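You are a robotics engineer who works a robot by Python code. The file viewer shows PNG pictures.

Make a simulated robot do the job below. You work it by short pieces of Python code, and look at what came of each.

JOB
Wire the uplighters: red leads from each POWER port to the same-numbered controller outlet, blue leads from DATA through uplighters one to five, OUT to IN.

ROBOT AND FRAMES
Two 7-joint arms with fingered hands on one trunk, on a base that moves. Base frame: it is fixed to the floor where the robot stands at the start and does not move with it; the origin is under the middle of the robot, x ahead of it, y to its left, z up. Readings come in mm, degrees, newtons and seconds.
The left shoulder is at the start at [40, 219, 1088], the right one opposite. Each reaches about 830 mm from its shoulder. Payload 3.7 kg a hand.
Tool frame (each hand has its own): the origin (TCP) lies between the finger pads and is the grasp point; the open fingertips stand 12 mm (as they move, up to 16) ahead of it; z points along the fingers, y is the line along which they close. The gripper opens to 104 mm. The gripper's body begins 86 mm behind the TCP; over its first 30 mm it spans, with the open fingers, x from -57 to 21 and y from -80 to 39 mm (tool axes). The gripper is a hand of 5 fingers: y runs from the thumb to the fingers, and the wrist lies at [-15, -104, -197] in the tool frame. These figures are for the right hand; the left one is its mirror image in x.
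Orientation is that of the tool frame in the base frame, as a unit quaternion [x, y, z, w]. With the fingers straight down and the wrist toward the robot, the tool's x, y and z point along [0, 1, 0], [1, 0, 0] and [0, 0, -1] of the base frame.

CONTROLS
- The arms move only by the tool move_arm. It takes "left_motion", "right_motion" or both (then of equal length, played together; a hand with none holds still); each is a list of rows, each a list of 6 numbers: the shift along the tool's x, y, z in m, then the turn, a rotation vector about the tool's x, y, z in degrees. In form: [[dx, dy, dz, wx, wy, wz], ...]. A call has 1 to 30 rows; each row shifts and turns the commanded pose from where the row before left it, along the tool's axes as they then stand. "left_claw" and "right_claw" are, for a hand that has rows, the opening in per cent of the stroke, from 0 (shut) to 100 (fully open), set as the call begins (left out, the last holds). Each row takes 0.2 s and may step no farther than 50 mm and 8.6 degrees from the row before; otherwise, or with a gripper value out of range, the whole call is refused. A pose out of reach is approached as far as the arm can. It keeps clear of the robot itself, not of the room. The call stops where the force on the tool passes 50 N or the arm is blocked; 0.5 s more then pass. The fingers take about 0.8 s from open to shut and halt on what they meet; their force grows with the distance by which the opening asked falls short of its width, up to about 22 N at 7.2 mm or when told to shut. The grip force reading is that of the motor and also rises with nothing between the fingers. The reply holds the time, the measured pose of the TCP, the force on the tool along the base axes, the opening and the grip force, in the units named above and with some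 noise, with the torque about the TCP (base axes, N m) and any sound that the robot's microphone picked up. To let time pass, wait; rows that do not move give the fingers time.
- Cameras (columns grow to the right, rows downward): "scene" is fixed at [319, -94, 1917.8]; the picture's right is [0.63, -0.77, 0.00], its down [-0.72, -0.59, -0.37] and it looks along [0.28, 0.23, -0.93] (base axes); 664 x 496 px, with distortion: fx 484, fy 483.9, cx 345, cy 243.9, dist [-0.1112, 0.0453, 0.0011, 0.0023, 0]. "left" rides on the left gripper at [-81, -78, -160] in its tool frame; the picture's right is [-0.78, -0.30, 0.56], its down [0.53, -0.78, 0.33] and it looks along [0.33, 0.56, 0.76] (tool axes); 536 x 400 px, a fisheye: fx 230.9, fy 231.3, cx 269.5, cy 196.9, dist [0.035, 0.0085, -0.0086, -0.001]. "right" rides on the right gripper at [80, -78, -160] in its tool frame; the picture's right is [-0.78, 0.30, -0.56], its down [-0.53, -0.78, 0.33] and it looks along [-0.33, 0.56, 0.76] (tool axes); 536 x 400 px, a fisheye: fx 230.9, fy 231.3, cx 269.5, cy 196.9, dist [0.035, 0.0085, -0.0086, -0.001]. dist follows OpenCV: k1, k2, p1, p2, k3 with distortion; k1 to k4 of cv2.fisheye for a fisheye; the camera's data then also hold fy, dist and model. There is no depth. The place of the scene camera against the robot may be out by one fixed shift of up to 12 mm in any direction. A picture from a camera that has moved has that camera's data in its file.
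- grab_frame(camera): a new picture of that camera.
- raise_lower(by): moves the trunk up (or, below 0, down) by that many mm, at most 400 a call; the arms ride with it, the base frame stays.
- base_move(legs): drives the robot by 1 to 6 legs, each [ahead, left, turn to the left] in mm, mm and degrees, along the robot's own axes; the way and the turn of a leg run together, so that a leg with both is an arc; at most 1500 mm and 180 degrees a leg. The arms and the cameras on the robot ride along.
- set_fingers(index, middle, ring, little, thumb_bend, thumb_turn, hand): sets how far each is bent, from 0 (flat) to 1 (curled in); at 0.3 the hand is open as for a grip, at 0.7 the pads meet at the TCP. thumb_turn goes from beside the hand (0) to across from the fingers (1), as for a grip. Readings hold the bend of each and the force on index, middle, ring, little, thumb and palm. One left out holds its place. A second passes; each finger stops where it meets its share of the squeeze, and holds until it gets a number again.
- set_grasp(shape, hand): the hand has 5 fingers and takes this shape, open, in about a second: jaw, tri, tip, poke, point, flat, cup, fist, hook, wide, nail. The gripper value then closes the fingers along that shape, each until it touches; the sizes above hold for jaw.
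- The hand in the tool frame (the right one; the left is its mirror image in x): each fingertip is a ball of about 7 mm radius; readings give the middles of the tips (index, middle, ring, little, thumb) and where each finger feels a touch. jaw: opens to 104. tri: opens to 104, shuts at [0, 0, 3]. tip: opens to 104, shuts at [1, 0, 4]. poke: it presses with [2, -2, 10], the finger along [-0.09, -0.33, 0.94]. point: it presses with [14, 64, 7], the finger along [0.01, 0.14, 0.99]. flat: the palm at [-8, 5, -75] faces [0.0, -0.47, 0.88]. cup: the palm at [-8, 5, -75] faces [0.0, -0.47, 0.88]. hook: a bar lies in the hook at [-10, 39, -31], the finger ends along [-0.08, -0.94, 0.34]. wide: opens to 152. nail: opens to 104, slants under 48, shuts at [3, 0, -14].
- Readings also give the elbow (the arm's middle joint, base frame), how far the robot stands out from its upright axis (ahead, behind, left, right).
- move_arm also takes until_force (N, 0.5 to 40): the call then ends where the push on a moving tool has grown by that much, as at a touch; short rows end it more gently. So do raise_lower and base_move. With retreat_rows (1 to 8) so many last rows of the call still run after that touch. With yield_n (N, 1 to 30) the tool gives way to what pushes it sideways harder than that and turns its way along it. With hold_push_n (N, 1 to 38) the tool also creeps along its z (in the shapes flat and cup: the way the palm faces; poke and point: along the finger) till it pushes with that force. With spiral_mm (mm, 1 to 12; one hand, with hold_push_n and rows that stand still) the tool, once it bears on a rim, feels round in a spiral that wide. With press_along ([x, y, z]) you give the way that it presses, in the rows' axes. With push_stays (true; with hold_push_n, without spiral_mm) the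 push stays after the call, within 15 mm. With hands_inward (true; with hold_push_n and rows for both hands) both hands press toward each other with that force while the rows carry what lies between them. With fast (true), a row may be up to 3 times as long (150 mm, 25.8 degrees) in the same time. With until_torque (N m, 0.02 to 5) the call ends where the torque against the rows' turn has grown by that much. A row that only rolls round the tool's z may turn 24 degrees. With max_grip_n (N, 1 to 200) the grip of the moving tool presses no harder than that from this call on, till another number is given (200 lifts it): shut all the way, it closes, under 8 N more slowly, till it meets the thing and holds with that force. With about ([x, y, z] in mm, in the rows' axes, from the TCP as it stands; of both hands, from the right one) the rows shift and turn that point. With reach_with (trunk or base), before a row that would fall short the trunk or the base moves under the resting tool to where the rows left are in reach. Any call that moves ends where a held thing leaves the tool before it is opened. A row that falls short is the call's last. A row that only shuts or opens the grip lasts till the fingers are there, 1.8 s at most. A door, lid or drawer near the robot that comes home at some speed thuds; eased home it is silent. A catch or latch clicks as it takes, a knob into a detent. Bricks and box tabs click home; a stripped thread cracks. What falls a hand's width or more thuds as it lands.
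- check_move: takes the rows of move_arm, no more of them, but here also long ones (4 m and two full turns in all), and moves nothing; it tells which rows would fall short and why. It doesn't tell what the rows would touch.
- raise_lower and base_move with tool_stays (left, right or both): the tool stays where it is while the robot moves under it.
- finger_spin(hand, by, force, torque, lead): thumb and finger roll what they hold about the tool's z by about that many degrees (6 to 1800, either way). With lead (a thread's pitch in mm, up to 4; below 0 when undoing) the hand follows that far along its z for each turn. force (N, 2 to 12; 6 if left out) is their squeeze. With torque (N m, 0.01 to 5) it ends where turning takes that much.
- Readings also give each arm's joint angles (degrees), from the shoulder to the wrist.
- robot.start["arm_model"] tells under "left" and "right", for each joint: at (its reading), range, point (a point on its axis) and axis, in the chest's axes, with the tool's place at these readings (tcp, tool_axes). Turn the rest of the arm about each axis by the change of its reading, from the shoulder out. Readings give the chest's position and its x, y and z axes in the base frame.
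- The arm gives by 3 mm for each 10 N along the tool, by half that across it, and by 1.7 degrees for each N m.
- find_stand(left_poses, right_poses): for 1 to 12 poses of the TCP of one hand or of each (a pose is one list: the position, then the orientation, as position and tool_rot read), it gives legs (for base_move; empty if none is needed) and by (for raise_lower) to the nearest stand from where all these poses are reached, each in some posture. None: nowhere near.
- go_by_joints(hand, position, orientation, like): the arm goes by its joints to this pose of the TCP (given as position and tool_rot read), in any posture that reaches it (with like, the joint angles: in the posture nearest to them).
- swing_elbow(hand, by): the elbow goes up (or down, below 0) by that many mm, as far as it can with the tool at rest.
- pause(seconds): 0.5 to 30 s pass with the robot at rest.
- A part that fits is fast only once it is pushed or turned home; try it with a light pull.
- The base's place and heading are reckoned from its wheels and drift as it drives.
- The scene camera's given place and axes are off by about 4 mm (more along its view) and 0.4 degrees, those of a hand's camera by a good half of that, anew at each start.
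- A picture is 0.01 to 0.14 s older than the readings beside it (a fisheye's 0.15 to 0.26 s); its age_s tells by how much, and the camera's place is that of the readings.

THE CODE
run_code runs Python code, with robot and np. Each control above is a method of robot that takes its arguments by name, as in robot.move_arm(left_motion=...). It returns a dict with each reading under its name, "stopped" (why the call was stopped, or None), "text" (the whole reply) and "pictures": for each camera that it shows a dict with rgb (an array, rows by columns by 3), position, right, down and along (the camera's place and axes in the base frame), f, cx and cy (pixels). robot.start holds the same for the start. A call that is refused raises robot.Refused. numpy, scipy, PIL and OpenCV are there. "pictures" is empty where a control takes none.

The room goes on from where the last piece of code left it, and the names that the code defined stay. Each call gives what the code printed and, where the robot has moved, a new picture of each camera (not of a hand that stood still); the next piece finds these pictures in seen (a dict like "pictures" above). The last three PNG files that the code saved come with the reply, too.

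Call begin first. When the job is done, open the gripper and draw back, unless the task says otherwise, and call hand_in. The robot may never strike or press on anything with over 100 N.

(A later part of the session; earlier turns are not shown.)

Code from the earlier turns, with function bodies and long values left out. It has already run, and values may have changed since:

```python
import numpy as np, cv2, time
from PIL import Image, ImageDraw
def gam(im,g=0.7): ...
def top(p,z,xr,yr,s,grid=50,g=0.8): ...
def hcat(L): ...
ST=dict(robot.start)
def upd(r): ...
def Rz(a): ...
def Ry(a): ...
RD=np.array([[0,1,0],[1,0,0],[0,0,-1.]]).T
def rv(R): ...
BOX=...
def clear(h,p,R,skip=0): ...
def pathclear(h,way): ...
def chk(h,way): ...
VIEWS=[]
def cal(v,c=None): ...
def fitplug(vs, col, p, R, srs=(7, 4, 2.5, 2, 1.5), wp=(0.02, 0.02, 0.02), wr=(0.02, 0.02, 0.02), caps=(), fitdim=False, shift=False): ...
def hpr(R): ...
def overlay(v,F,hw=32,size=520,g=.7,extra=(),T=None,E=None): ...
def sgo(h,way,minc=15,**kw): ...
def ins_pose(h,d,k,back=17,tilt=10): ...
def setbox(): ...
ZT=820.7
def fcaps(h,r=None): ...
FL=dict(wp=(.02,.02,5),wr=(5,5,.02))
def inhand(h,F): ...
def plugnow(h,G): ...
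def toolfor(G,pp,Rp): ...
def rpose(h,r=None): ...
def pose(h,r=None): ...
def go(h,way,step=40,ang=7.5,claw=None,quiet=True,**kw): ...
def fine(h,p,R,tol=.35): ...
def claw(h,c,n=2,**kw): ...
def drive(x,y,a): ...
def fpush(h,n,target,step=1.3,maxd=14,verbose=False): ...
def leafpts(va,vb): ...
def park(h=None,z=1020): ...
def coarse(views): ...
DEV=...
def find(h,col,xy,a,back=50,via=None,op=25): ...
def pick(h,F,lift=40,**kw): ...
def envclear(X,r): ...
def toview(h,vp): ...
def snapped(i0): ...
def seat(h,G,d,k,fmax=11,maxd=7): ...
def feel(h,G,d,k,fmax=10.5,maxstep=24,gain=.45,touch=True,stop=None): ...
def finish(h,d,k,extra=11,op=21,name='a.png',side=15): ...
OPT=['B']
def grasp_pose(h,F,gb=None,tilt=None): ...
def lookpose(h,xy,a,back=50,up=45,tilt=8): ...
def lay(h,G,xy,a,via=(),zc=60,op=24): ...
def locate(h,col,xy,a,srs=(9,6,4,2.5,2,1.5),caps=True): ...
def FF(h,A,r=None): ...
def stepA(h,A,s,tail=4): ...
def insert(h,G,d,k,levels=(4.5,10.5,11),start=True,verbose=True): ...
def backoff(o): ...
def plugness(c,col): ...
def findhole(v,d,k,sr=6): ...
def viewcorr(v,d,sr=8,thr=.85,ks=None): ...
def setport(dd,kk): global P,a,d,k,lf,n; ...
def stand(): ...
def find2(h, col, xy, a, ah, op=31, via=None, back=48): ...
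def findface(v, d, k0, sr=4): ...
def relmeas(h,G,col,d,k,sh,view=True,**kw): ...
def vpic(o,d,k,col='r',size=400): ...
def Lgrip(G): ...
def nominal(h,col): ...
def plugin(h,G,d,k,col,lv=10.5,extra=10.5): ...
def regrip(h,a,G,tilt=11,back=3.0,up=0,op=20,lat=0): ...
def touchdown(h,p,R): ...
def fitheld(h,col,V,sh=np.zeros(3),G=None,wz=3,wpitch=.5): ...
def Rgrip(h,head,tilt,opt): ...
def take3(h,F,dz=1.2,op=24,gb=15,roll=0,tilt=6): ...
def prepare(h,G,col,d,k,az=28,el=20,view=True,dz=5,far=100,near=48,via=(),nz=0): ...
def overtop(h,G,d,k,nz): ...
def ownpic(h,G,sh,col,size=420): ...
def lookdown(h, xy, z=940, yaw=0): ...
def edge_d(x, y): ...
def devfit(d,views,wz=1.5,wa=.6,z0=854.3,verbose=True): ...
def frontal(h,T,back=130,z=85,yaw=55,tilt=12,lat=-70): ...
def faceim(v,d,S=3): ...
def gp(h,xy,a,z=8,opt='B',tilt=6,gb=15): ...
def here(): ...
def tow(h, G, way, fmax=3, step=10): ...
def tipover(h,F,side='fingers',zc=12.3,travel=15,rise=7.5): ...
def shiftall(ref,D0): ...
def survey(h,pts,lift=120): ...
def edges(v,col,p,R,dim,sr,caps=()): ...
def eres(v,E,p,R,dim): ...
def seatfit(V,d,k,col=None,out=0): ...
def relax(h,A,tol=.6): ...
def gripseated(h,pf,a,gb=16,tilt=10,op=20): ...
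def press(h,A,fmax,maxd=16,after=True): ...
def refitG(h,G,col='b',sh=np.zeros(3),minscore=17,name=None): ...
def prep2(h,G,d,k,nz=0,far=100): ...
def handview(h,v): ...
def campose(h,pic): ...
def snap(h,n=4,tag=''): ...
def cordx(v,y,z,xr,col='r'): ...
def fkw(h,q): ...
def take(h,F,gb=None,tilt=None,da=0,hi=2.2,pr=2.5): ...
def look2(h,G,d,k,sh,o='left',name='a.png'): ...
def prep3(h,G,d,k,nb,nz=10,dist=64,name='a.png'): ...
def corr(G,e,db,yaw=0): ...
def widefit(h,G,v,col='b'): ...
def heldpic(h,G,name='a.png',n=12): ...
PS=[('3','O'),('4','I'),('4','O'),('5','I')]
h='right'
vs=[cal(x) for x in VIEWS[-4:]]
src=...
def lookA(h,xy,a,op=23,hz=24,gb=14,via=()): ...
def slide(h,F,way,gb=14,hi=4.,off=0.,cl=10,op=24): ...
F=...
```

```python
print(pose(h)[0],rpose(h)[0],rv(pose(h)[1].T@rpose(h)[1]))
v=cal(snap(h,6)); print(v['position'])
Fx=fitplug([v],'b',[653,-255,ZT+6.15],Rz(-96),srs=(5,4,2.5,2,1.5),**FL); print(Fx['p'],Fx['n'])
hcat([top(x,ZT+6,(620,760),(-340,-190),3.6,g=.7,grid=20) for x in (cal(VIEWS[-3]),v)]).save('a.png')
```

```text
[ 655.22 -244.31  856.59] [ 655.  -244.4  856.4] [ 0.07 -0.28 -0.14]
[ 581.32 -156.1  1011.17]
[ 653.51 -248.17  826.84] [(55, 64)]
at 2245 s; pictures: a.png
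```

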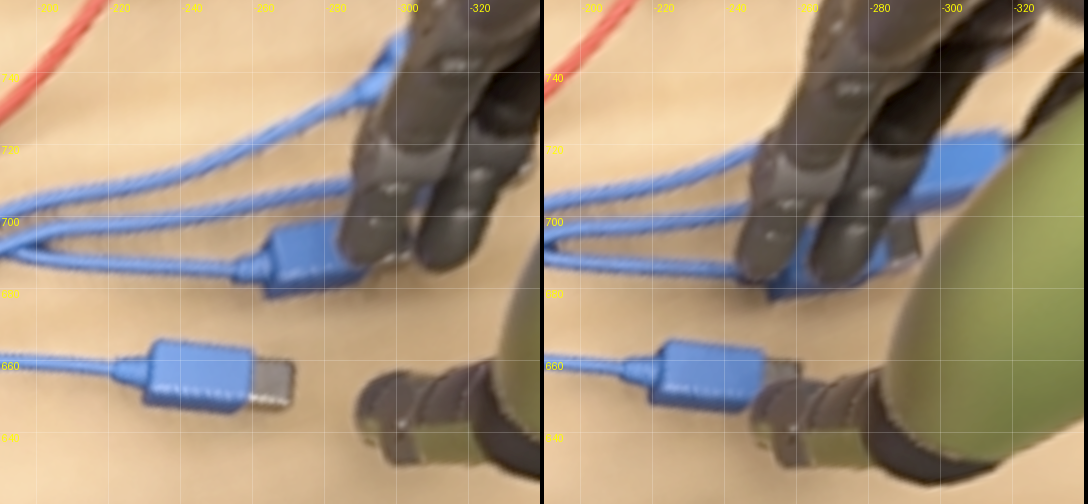

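```python
import inspect, os
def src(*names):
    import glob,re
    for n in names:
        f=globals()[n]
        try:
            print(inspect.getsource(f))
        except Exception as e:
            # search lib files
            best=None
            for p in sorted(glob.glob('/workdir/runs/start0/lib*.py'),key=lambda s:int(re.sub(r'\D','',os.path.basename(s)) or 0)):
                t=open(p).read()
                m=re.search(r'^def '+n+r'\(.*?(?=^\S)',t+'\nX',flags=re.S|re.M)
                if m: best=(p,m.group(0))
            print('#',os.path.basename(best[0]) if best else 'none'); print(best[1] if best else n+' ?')
src('pose','rpose','sync','go','sgo','fine','cal','snap','FF','claw','find','locate','take','pick','lay')
```

```text
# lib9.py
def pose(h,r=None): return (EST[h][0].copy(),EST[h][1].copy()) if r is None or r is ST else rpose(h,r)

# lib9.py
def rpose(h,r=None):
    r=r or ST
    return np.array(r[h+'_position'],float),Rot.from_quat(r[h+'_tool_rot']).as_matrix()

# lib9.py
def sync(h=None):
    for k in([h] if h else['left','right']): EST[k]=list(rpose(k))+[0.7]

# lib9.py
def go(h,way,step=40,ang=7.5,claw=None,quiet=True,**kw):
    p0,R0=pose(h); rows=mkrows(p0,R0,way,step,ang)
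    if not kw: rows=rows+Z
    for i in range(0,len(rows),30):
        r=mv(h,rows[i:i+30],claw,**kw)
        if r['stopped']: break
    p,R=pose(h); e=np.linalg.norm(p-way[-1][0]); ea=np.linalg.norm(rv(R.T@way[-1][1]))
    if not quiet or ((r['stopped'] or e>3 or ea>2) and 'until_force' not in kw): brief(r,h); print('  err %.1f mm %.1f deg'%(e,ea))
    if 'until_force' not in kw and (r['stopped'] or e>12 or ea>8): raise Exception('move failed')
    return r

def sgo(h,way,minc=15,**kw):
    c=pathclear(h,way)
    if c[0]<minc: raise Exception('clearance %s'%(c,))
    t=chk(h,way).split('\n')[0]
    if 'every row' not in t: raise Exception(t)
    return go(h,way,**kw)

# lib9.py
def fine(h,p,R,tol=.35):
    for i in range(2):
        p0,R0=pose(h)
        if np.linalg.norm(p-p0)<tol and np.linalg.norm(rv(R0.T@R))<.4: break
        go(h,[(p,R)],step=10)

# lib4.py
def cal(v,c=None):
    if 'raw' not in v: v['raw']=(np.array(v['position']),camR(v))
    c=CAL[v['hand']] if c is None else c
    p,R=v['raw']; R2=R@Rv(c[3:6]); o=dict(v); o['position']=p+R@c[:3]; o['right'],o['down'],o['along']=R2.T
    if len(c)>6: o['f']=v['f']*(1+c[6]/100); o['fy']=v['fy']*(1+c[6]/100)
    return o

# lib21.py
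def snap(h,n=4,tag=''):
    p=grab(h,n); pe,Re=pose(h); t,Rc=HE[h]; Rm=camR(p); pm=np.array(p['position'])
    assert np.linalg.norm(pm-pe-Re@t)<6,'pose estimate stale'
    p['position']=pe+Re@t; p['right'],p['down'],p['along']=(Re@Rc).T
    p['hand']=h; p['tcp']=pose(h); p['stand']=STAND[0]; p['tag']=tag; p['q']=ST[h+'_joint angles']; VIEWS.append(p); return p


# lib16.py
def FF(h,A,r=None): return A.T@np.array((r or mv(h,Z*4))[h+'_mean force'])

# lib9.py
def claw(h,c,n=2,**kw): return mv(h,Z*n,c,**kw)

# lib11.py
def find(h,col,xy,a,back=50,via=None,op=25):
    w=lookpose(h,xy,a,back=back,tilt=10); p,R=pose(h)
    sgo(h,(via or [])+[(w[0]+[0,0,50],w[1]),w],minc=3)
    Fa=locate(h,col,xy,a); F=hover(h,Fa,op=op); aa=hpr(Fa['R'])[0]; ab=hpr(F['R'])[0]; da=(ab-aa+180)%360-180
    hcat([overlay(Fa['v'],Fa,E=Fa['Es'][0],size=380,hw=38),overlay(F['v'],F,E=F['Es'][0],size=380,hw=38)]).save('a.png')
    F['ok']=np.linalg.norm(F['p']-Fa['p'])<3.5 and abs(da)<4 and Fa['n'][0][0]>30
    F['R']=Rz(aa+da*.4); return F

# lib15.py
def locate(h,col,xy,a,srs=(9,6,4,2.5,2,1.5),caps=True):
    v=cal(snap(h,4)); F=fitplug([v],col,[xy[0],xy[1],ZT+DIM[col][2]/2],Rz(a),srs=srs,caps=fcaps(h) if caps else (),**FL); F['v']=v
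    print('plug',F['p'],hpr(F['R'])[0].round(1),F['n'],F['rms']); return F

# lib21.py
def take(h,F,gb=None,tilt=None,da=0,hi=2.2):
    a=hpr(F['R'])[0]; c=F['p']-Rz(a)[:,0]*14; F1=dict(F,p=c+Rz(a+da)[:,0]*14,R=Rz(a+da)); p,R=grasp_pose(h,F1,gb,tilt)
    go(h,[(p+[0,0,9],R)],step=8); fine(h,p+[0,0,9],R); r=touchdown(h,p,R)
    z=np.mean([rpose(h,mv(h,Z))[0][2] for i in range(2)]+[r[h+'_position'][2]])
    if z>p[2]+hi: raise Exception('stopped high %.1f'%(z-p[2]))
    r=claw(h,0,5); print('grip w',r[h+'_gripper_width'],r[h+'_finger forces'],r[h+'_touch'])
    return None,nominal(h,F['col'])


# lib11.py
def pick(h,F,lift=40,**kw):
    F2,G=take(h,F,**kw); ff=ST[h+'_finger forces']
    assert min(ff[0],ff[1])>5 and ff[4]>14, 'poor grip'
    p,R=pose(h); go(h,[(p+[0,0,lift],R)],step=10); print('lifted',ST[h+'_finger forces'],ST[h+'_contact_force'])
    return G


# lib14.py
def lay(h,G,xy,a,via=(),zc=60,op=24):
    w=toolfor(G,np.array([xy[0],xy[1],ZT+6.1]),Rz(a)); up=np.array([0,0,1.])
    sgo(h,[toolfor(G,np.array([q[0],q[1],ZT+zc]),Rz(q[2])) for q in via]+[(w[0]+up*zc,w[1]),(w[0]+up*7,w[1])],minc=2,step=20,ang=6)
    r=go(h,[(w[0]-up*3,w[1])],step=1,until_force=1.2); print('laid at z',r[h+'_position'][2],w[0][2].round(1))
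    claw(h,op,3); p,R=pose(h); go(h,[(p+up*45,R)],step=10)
at 2245 s; pictures: none, as the robot has not moved
```

```python
src('mv','top','scenemap','virt','grasp_pose','Rgrip','lookpose','hover','touchdown','fpush','stepA','insert','overtop','regrip','finish')
print(pose(h)[0], rpose(h)[0], hpr(pose(h)[1]), hpr(rpose(h)[1]))
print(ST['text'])
```

```text
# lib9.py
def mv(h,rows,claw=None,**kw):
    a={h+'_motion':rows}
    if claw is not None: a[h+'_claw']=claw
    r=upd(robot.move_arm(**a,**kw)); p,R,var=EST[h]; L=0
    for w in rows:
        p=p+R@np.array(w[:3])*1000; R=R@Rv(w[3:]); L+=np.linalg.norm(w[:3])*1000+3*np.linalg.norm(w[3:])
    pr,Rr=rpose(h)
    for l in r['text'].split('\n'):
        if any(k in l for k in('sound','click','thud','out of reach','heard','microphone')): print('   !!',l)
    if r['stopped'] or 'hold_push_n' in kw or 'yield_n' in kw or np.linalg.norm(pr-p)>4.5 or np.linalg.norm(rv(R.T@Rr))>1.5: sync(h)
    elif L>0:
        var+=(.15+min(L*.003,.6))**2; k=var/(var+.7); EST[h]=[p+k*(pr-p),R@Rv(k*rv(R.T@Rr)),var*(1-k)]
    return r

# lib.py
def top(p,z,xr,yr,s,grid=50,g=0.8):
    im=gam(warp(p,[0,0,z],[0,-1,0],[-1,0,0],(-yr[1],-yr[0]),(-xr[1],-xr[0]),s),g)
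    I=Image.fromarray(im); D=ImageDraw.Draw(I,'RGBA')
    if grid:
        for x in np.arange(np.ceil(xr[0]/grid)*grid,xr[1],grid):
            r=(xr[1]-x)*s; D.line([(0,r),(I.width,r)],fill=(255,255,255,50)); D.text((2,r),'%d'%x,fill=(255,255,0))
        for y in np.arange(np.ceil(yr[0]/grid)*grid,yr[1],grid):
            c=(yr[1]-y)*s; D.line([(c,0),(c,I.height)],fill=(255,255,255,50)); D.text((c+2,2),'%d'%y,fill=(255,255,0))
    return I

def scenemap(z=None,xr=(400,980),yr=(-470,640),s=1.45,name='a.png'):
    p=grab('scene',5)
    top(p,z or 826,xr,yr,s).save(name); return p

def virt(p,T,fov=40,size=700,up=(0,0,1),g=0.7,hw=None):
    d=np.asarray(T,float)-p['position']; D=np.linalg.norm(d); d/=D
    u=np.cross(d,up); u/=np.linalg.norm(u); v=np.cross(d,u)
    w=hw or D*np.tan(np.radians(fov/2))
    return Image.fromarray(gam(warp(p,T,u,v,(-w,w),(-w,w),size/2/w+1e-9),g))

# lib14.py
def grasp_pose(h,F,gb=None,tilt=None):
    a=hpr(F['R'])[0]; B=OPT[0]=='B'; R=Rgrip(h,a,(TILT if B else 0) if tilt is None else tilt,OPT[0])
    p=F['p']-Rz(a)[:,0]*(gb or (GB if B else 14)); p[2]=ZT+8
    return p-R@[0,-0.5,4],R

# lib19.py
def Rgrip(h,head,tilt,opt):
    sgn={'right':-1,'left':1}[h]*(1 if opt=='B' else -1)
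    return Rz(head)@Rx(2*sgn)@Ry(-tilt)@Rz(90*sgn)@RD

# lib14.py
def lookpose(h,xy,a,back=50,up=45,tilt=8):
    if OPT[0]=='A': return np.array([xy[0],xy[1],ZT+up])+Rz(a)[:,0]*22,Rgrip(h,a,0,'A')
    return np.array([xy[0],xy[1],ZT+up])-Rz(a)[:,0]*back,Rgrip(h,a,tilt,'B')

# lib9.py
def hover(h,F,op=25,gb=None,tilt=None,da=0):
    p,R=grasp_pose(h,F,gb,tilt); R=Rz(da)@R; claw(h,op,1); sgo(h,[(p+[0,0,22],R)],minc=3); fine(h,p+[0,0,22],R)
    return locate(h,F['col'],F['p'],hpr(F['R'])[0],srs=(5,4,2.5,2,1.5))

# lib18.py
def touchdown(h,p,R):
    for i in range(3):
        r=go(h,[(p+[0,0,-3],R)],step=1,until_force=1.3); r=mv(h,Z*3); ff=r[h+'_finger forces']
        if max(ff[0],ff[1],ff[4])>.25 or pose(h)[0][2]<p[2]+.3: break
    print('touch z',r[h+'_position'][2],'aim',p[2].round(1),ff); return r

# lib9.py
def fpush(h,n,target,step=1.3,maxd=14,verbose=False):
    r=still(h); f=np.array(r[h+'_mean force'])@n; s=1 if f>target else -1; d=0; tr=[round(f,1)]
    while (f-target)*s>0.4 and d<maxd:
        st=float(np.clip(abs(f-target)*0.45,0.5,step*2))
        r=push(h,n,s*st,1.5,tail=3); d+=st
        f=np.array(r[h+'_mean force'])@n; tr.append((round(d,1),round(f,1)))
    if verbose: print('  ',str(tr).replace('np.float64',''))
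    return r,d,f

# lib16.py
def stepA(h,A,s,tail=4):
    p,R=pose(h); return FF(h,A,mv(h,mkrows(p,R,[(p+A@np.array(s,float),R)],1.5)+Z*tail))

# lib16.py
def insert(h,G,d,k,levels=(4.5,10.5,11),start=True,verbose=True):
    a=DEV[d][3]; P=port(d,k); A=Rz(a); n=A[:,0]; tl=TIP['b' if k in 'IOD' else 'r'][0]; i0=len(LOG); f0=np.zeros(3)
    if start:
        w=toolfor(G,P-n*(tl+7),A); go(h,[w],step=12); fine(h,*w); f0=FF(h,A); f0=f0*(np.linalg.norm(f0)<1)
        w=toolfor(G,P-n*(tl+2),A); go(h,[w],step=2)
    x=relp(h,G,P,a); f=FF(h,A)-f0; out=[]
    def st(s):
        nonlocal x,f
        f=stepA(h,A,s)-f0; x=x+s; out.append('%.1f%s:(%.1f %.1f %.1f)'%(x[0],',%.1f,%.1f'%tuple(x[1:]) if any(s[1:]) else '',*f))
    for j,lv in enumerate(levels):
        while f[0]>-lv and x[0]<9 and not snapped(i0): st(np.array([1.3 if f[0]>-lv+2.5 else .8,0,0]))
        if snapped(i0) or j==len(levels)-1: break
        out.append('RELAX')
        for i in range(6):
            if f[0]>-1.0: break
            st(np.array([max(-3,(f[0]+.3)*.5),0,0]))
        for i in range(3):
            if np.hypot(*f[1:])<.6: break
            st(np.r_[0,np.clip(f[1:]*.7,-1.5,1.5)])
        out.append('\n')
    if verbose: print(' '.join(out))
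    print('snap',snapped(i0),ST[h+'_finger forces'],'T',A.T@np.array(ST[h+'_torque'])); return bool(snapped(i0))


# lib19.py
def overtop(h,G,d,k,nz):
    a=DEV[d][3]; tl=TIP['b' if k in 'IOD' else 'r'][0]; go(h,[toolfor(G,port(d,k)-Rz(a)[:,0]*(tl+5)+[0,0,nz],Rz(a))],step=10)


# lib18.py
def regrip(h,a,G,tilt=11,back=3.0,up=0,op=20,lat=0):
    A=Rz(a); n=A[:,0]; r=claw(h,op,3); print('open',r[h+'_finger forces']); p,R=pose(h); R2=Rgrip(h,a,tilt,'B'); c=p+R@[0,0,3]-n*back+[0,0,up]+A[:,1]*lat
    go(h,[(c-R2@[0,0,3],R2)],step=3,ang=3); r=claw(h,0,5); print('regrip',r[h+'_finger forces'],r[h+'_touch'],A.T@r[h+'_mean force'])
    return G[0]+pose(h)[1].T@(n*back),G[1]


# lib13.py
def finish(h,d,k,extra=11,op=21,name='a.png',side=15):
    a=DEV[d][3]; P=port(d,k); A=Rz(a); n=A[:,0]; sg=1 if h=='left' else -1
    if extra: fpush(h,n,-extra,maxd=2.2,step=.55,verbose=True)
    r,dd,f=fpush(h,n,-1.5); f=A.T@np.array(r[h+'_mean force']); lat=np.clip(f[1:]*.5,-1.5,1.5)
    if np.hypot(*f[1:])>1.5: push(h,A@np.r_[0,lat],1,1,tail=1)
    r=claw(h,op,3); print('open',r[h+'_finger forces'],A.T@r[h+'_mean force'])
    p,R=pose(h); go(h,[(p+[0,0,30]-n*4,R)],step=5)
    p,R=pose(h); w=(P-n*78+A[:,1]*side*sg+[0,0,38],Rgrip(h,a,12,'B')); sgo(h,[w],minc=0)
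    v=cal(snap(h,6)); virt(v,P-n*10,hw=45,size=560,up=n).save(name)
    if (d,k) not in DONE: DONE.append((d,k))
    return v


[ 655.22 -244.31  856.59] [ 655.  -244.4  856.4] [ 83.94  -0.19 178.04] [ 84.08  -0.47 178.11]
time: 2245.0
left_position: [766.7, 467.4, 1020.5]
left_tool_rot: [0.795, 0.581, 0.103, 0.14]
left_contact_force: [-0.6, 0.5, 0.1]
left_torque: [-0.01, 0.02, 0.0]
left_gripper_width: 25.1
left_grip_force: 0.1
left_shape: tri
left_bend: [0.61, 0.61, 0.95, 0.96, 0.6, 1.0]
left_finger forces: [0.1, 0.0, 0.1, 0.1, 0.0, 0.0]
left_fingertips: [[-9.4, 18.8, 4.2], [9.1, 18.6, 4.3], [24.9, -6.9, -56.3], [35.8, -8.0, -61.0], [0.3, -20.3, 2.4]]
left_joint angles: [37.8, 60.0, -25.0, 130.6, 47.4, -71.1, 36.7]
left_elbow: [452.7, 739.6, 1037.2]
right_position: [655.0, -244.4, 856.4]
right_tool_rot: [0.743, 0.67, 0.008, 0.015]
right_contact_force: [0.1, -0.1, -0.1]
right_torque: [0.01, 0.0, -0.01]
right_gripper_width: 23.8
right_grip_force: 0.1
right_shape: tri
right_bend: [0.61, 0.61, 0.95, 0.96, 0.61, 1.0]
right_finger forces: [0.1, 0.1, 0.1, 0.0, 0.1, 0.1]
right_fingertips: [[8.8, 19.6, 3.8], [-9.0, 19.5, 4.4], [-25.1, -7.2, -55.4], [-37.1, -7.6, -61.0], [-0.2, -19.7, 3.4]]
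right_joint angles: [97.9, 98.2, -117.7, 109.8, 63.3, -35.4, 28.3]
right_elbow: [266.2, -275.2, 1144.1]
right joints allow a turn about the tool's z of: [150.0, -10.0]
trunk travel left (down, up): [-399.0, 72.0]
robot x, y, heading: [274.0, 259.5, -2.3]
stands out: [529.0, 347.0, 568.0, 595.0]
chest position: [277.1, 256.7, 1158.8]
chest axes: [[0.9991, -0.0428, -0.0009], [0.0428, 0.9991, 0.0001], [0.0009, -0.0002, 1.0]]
at 2245 s; pictures: none, as the robot has not moved
```

```python
v=cal(snap(h,6))
L=[cal(x) for x in VIEWS[-4:]]
for x in L: print(x['hand'],x['tcp'][0].round(1),hpr(x['tcp'][1]).round(1),np.round(x['position'],1),x['q'],x.get('age_s'))
ims=[top(x,ZT+6,(600,800),(-380,-180),2.2,grid=50,g=.6) for x in L]
hcat(ims).save('a.png')
hcat([Image.fromarray(gam(x['rgb'].astype(np.uint8),.7)) for x in L[-3:]]).save('b.png')
```

```text
right [ 653.  -281.6  865.6] [ 85.1   0.1 177.8] [ 576.8 -195.4 1020.3] [99.6, 99.8, -116.8, 103.2, 76.5, -34.7, 12.0] 0.208
right [ 655.2 -244.3  856.6] [ 83.9  -0.2 178. ] [ 581.3 -156.1 1011.2] [97.9, 98.2, -117.7, 109.8, 63.3, -35.4, 28.3] 0.209
right [ 655.2 -244.3  856.6] [ 83.9  -0.2 178. ] [ 581.3 -156.1 1011.2] [97.9, 98.2, -117.7, 109.8, 63.3, -35.4, 28.3] 0.209
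right [ 655.2 -244.3  856.6] [ 83.9  -0.2 178. ] [ 581.3 -156.1 1011.2] [97.9, 98.2, -117.7, 109.8, 63.3, -35.4, 28.3] 0.209
at 2245 s; pictures: a.png, b.png
```

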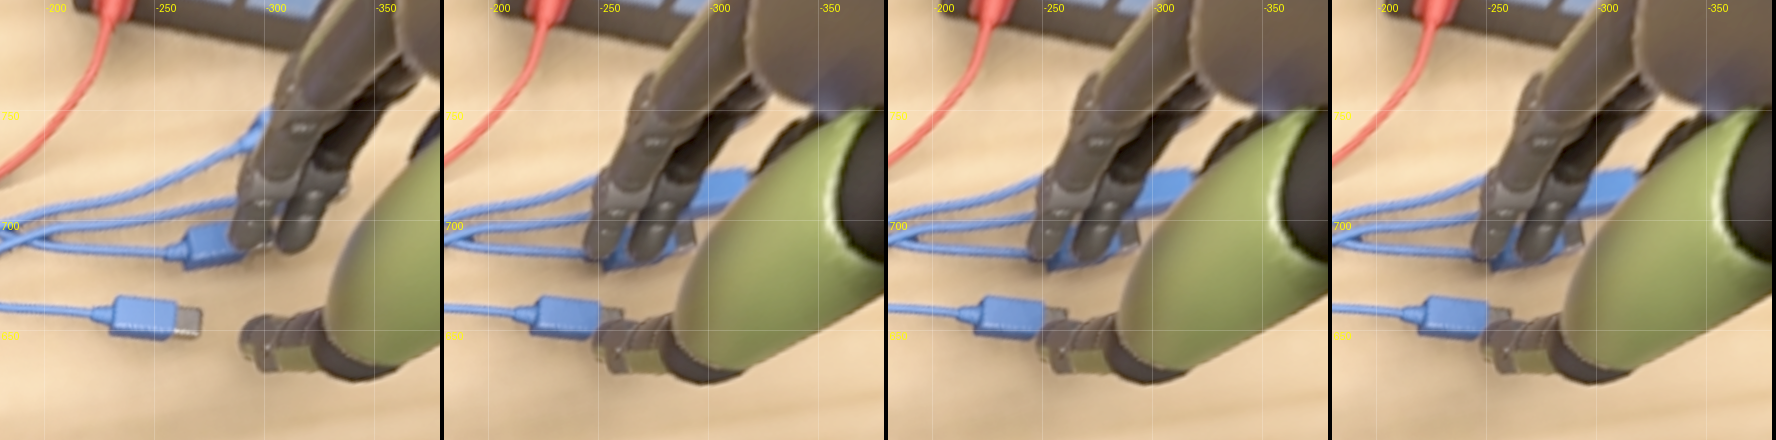

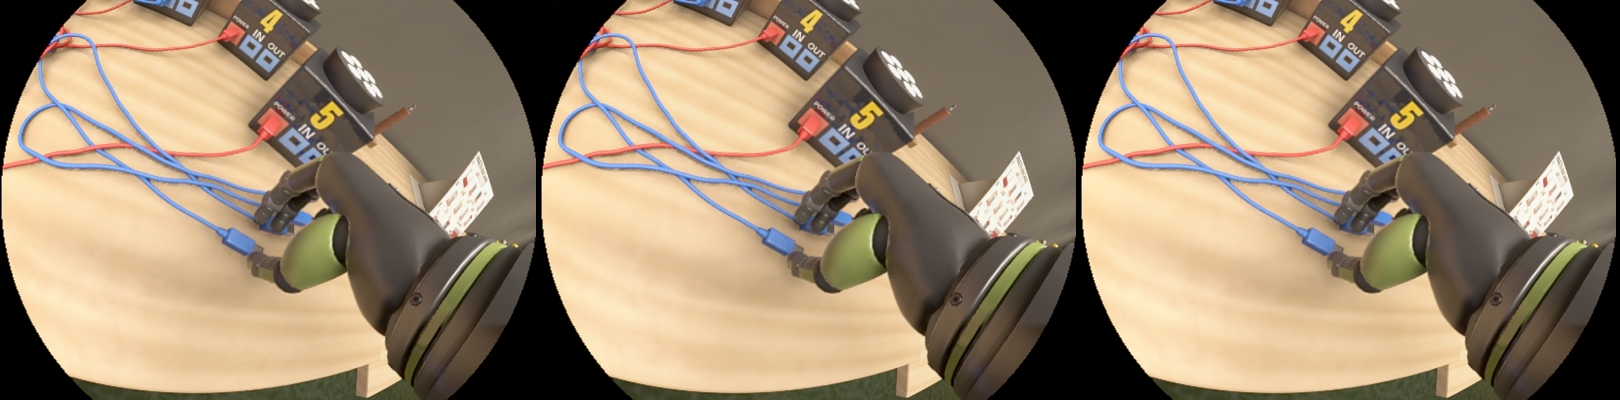

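```python
p0,R0=pose(h)
for dp in [(0,0,10),(-2,-37,10),(0,-18,10),(0,0,10),(0,20,10)]:
    sgo(h,[(p0+dp,R0)],minc=2); robot.pause(seconds=.5)
    v=cal(snap(h,4))
    best=None
    for y0 in(-258,-253,-248):
        F=fitplug([v],'b',[653.5,y0,ZT+6],Rz(-96),srs=(4,2.5,2,1.5),caps=fcaps(h),**FL)
        if best is None or F['n'][0][0]>best['n'][0][0]: best=F
    print(dp,best['p'].round(1),hpr(best['R'])[0].round(1),best['n'],ST[h+'_joint angles'],ST['chest position'],ST['robot x, y, heading'],ST['chest axes'][0])
hcat([top(cal(x),ZT+6,(600,800),(-340,-180),2.2,grid=50,g=.6) for x in VIEWS[-5:]]).save('a.png')
```

```text
(0, 0, 10) [ 653.4 -258.3  826.7] -96.1 [(39, 59)] [98.3, 98.6, -116.0, 110.2, 65.2, -37.3, 26.6] [276.1, 256.1, 1159.3] [274.0, 259.5, -2.3] [0.9991, -0.0428, -0.0007]
(-2, -37, 10) [ 654.2 -258.5  826.7] -96.2 [(56, 64)] [99.9, 99.7, -116.4, 103.8, 74.7, -36.1, 14.3] [277.0, 256.7, 1157.6] [274.0, 259.5, -2.3] [0.9991, -0.0428, -0.0007]
(0, -18, 10) [ 654.5 -258.6  826.7] -96.2 [(54, 60)] [99.2, 99.2, -116.3, 107.1, 69.6, -36.6, 20.8] [277.1, 256.9, 1157.6] [274.0, 259.5, -2.3] [0.9991, -0.0428, -0.0007]
(0, 0, 10) [ 654.7 -259.1  826.7] -96.1 [(40, 59)] [98.7, 98.9, -116.3, 110.5, 65.0, -37.5, 26.7] [276.9, 256.5, 1157.6] [274.0, 259.5, -2.3] [0.9991, -0.0428, -0.0006]
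(0, 20, 10) [ 653.1 -259.   826.7] -95.9 [(21, 58)] [98.3, 98.1, -116.3, 113.8, 60.4, -38.9, 32.9] [277.0, 256.5, 1157.6] [274.0, 259.5, -2.3] [0.9991, -0.0428, -0.0007]
at 2252 s; pictures: scene, right, a.png
```

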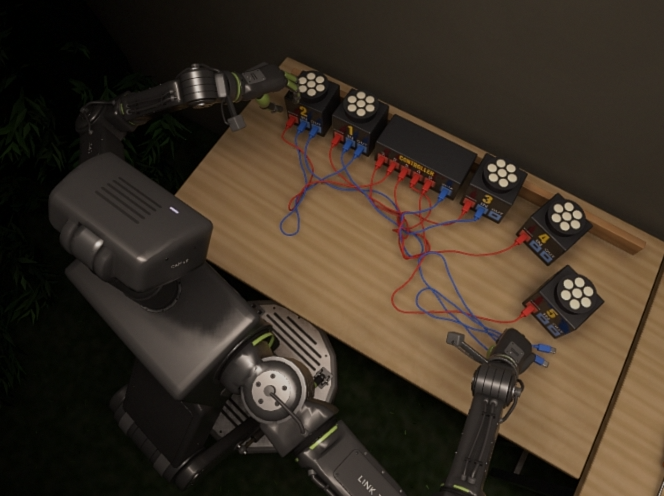

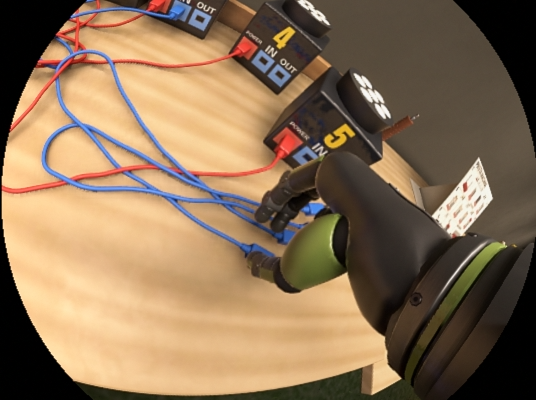

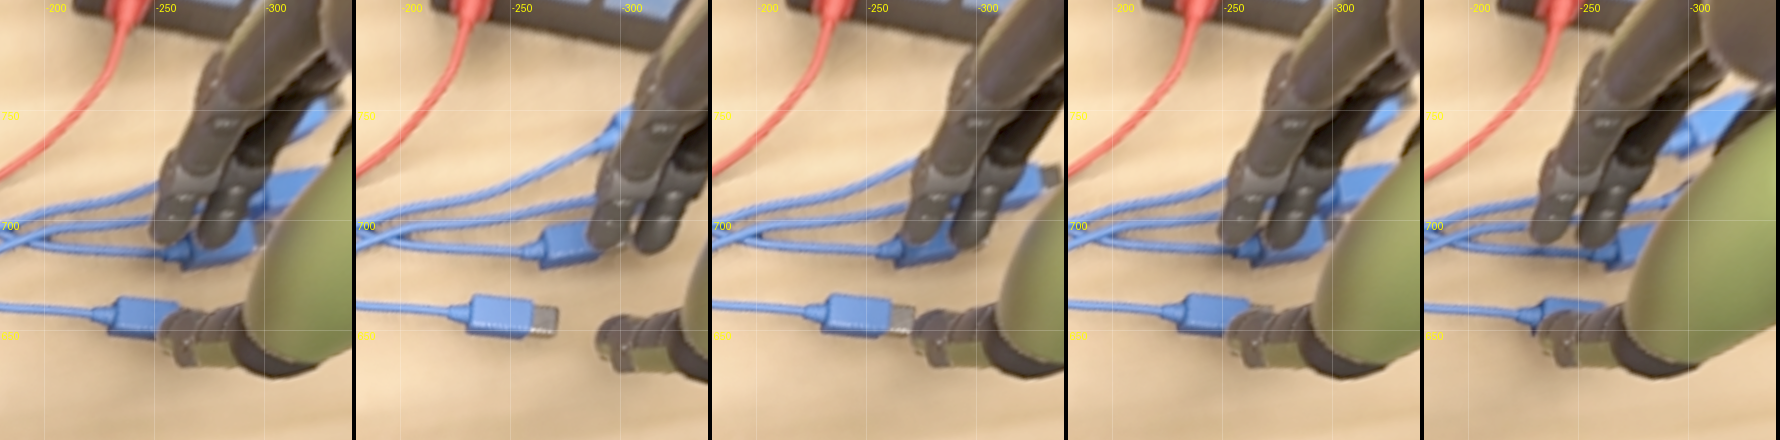

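```python
code='''
_snap0=globals().get('_snap0',snap)
def snap(h,n=4,tag=''):
    upd(robot.pause(seconds=.5)); return _snap0(h,n,tag)
'''
exec(code); open('/workdir/runs/start0/lib23.py','w').write(code)
p,R=pose(h)
sgo(h,[(np.array([640,-280,ZT+110]),R)],minc=3)
v=cal(snap(h,6))
top(v,ZT+3,(520,960),(-400,160),2.2,grid=50,g=.6).save('a.png')
```

```text
at 2254 s; pictures: scene, right, a.png
```

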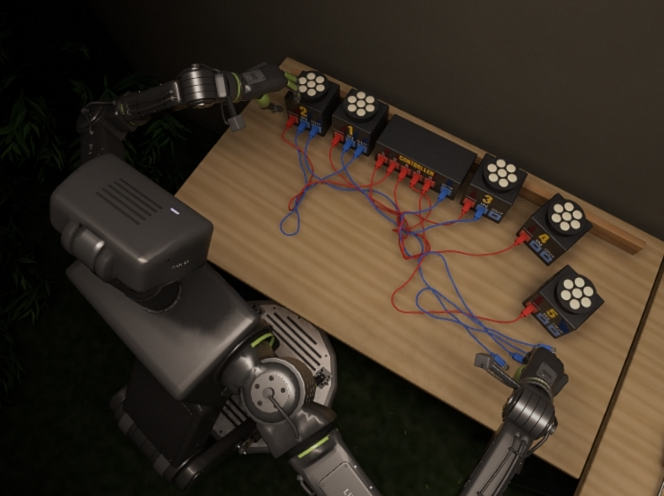

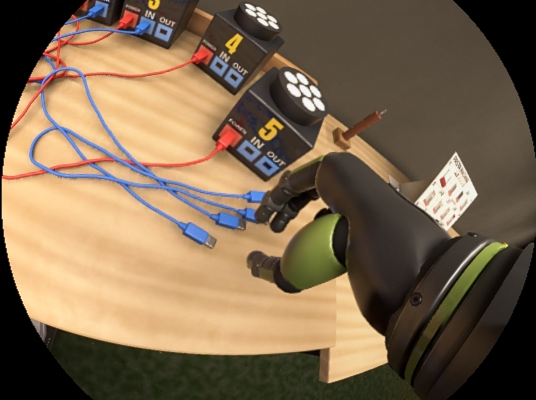

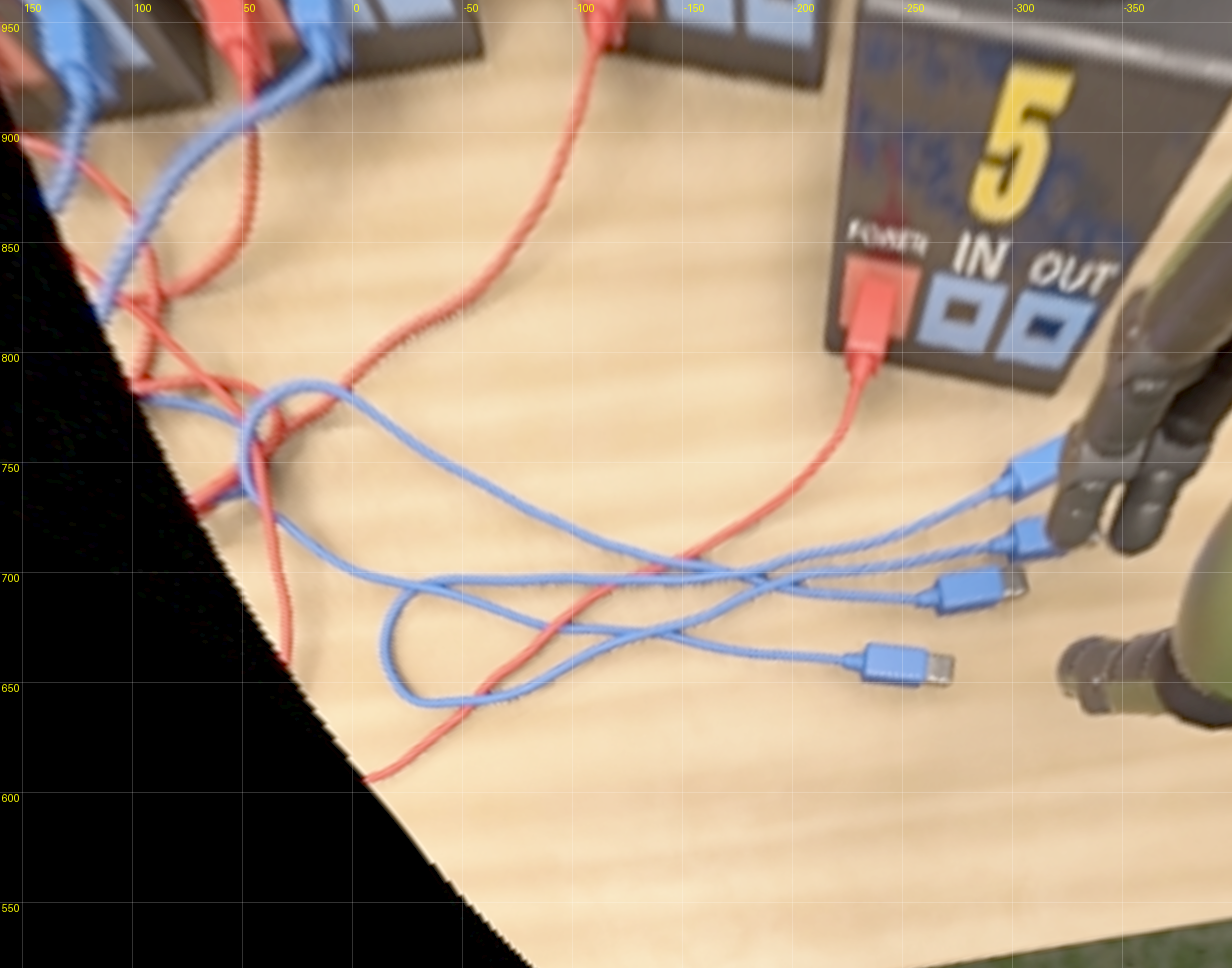

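```python
F=lookA(h,(654,-258.5),-96)
print(F['ok'],F['p'],hpr(F['R']))
assert F['ok']
slide(h,F,[(630,-256,-105),(595,-243,-118)],hi=2.5)
v=cal(snap(h,5)); top(v,ZT+6,(540,800),(-380,-120),2.6,grid=50,g=.6).save('a.png')
```

```text
plug [ 654.21 -259.05  826.86] -95.9 [(56, 64)] 0.15
plug [ 653.68 -258.87  826.85] -95.8 [(41, 63)] 0.08
True [ 653.89 -258.94  826.85] [-95.95  -0.    -0.  ]
z 2.0 [0.0, 0.0, 0.0, 0.1, 0.0, 0.0]
pinch [3.4, 3.7, 0.0, 0.0, 7.0, 0.0]
end [2.2, 2.1, 0.1, 0.0, 4.2, 0.0]
at 2270 s; pictures: scene, right, b.png, a.png
```

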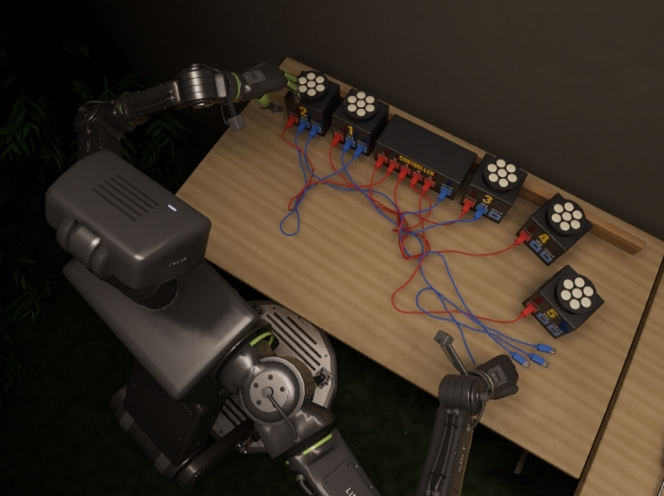

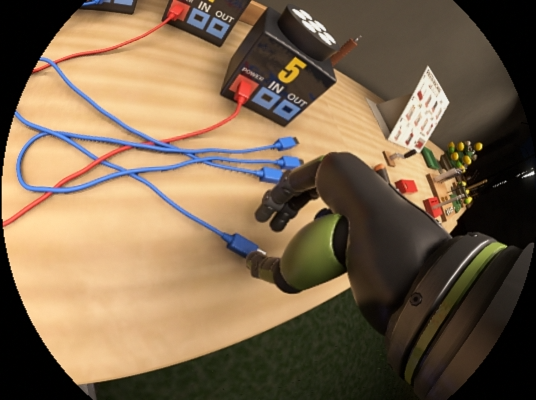

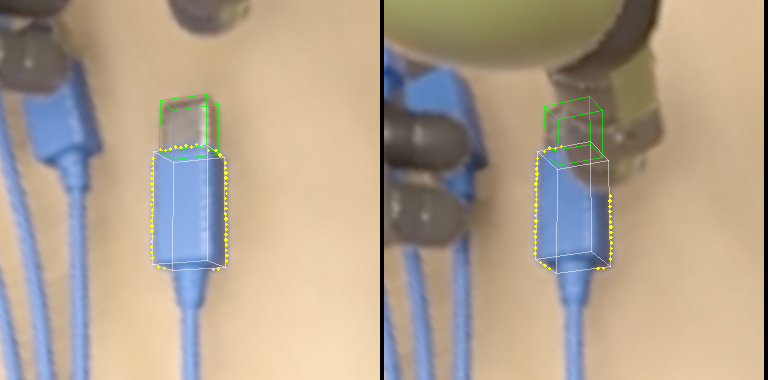

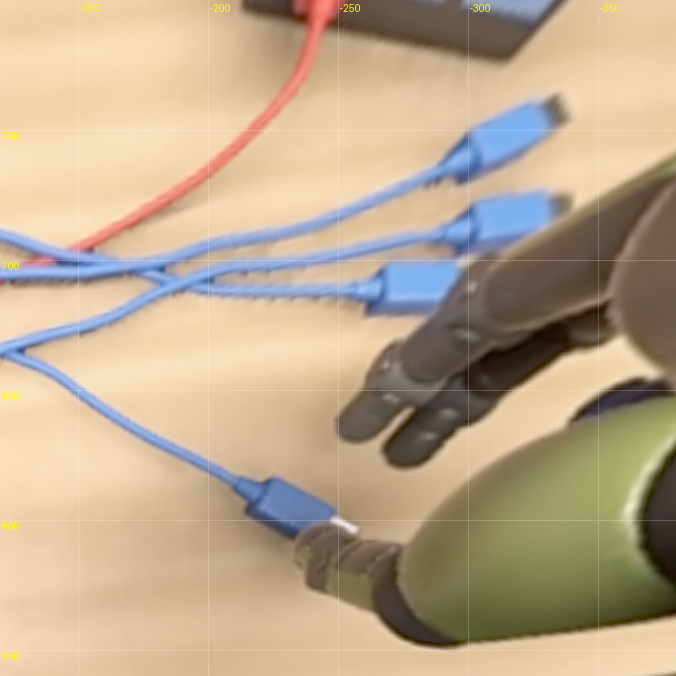

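```python
OPT[0]='A'
w=lookpose(h,(712,-345),-86); p,R=pose(h)
sgo(h,[(p+[0,0,20],R),(w[0]+[0,0,15],w[1]),w],minc=3)
v=cal(snap(h,6)); PL={}
for k,(xy,a) in {1:((752,-328),-66),2:((717,-330),-84),3:((692,-295),-86)}.items():
    F=fitplug([v],'b',[*xy,ZT+6],Rz(a),srs=(4,2.5,2,1.5),caps=fcaps(h),**FL); PL[k]=F; print(k,F['p'].round(1),hpr(F['R'])[0].round(1),F['n'],F['rms'])
hcat([overlay(v,F,E=F['Es'][0],size=380,hw=35,g=.6) for F in PL.values()]).save('b.png')
top(v,ZT+6,(640,800),(-380,-220),4.5,grid=20,g=.6).save('a.png')
```

```text
1 [ 750.2 -322.5  826.7] -64.5 [(53, 60)] 0.15
2 [ 715.8 -325.   826.7] -80.4 [(55, 64)] 0.22
3 [ 688.5 -291.5  826.7] -89.3 [(59, 67)] 0.24
at 2273 s; pictures: scene, right, b.png, a.png
```

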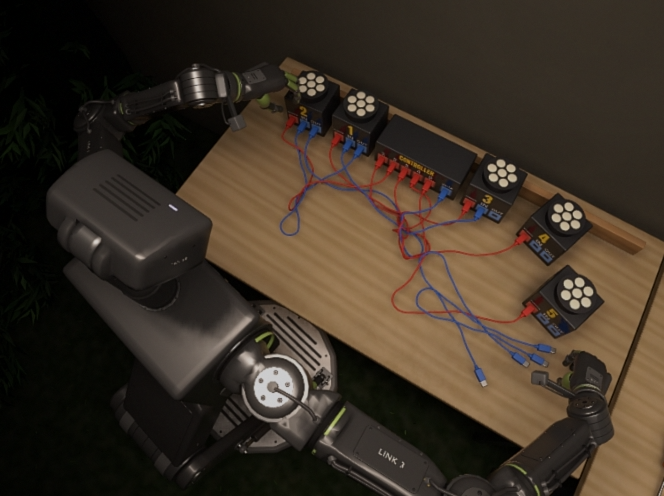

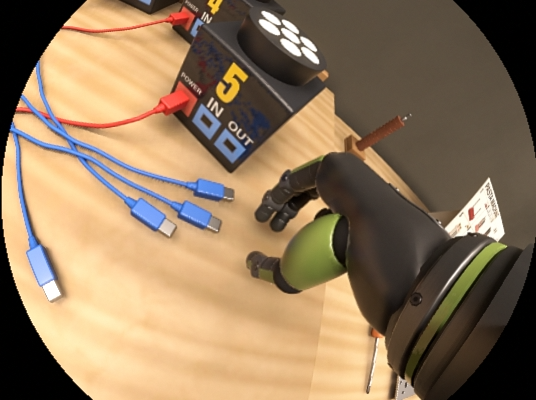

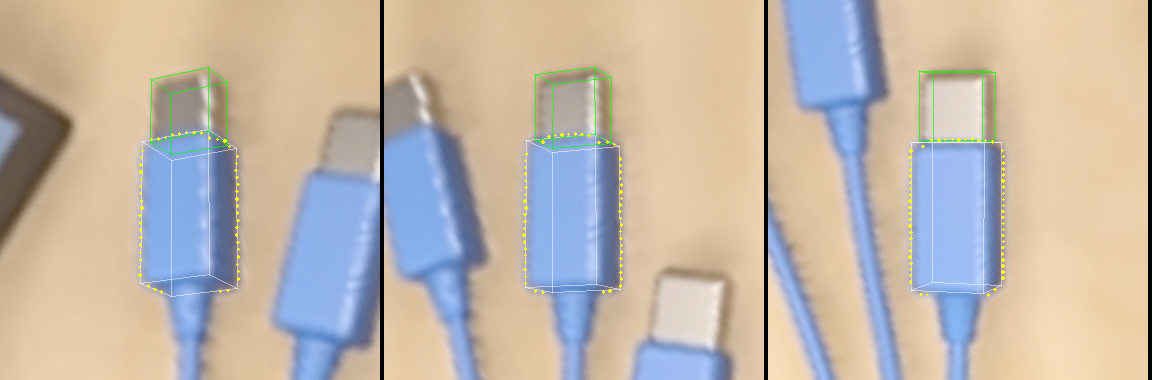

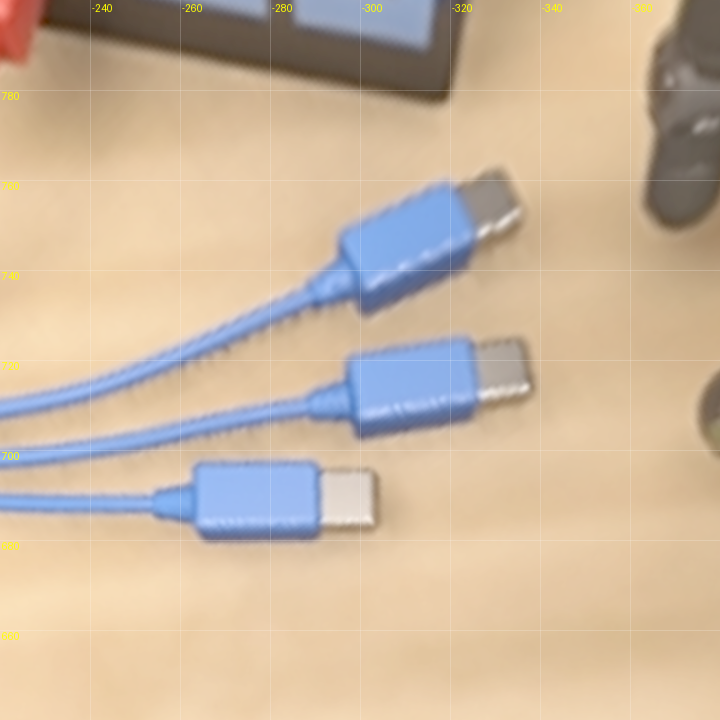

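```python
F=PL[2]; a=hpr(F['R'])[0]; n=Rz(a)[:,0]; up=np.array([0,0,1.])
claw(h,21,2)
p,R=grasp_pose(h,F,gb=13.5); ps=p+n*44
print(pathclear(h,[(ps+up*20,R),(ps+up*1,R),(p+up*1,R)]))
sgo(h,[(ps+up*20,R),(ps+up*6,R)],minc=-1,step=10); fine(h,ps+up*6,R); go(h,[(ps+up*1,R)],step=2)
r=go(h,[(p+n*14+up*1,R)],step=4,until_force=2.5); print(r['stopped'],r[h+'_finger forces'])
v=cal(snap(h,4)); F1=fitplug([v],'b',F['p'],F['R'],srs=(3,2,1.5),caps=fcaps(h),**FL); print(F1['p'],hpr(F1['R']),F1['n'])
I1=overlay(v,F1,E=F1['Es'][0],size=450,hw=45,g=.6)
r=go(h,[(p+up*1,R)],step=2,until_force=2.5); print(r['stopped'],r[h+'_finger forces'])
v=cal(snap(h,4)); I2=overlay(v,F,size=450,hw=45,g=.6)
hcat([I1,I2]).save('a.png')
```

```text
(np.float64(0.4), 'table', 2)
None [0.2, 0.0, 0.1, 0.1, 0.1, 0.0]
[ 715.11 -324.79  826.71] [-80.55  -0.    -0.01] [(61, 68)]
None [0.3, 0.0, 0.0, 0.1, 0.7, 0.0]
at 2282 s; pictures: scene, right, a.png
```

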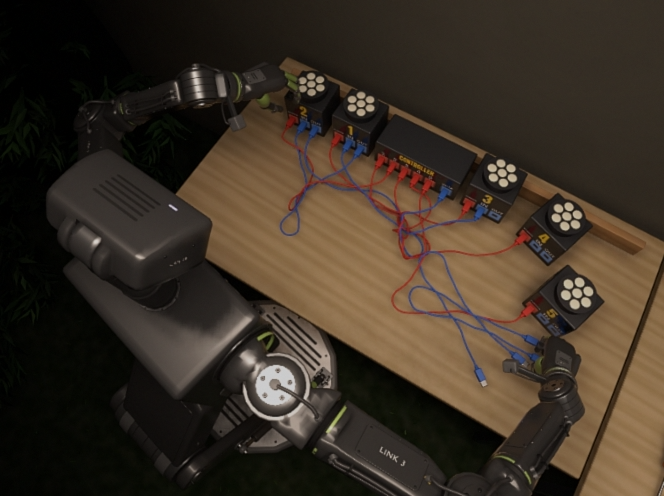

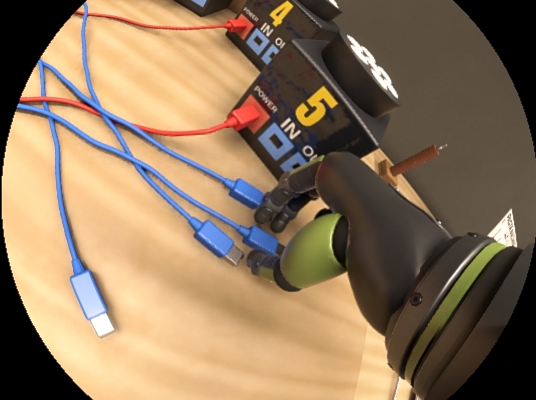

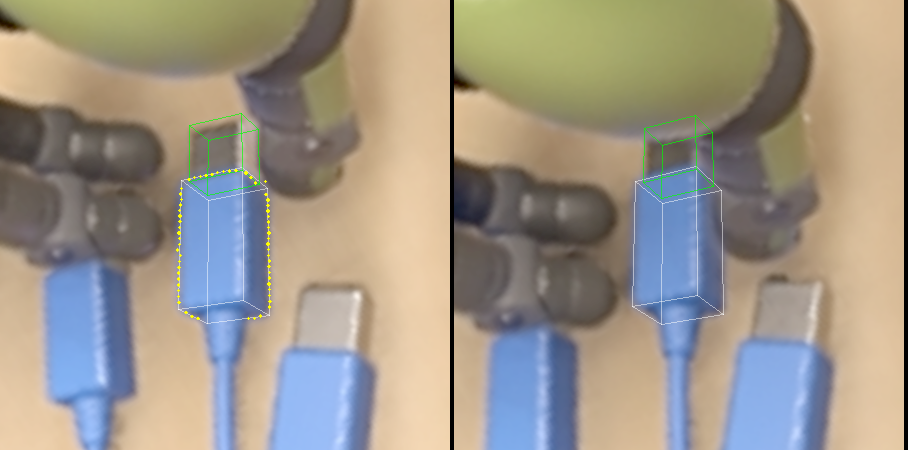

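```python
r=touchdown(h,p,R)
r,dd,f=fpush(h,np.array([0,0,-1.]),-1.5,maxd=2,step=.5)
r=claw(h,0,5); print('grip w',r[h+'_gripper_width'],r[h+'_finger forces'],r[h+'_touch'])
G=nominal(h,'b'); print(plugnow(h,G)[0],hpr(plugnow(h,G)[1]))
ff=ST[h+'_finger forces']; assert min(ff[0],ff[1])>5
pp,RR=pose(h); go(h,[(pp+[0,0,25],RR)],step=8); print(ST[h+'_finger forces'],FF(h,np.eye(3)))
way=[(705,-315,60,-78),(715,-260,70,-65),(745,-190,70,-48),(790,-150,60,-32),(832,-135,45,-18)]
W=[toolfor(G,np.array([q[0],q[1],ZT+q[2]]),Rz(q[3])) for q in way]
print(pathclear(h,W)); print(chk(h,W)[:300])
F3=heldpic(h,G)
```

```text
touch z 833.0 aim 832.7 [0.1, 0.0, 0.0, 0.0, 0.0, 0.0]
grip w 8.5 [11.0, 9.8, 0.0, 0.1, 21.9, 0.1] [[9.1, 5.5, 4.7], [-10.4, 6.2, 3.1], None, None, [0.0, -9.2, 2.7]]
[ 717.39 -326.75  825.9 ] [-80.6    0.09   0.02]
[11.7, 9.7, 0.1, 0.0, 21.4, 0.1] [ 0.07  0.07 -0.39]
(np.float64(14.2), '5', 4)
every row is in reach
right fingertips at the last pose, as now bent (base frame): [[811.0, -118.0, 868.0], [829.0, -123.0, 869.0], [838.0, -144.0, 936.0], [849.0, -150.0, 941.0], [813.0, -143.0, 868.0]]
Traceback (most recent call last):
  File "code243", line 10, in <module>
    F3=heldpic(h,G)
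ValueError: could not broadcast input array from shape (3,3) into shape (68,)
at 2291 s; pictures: scene, right
```

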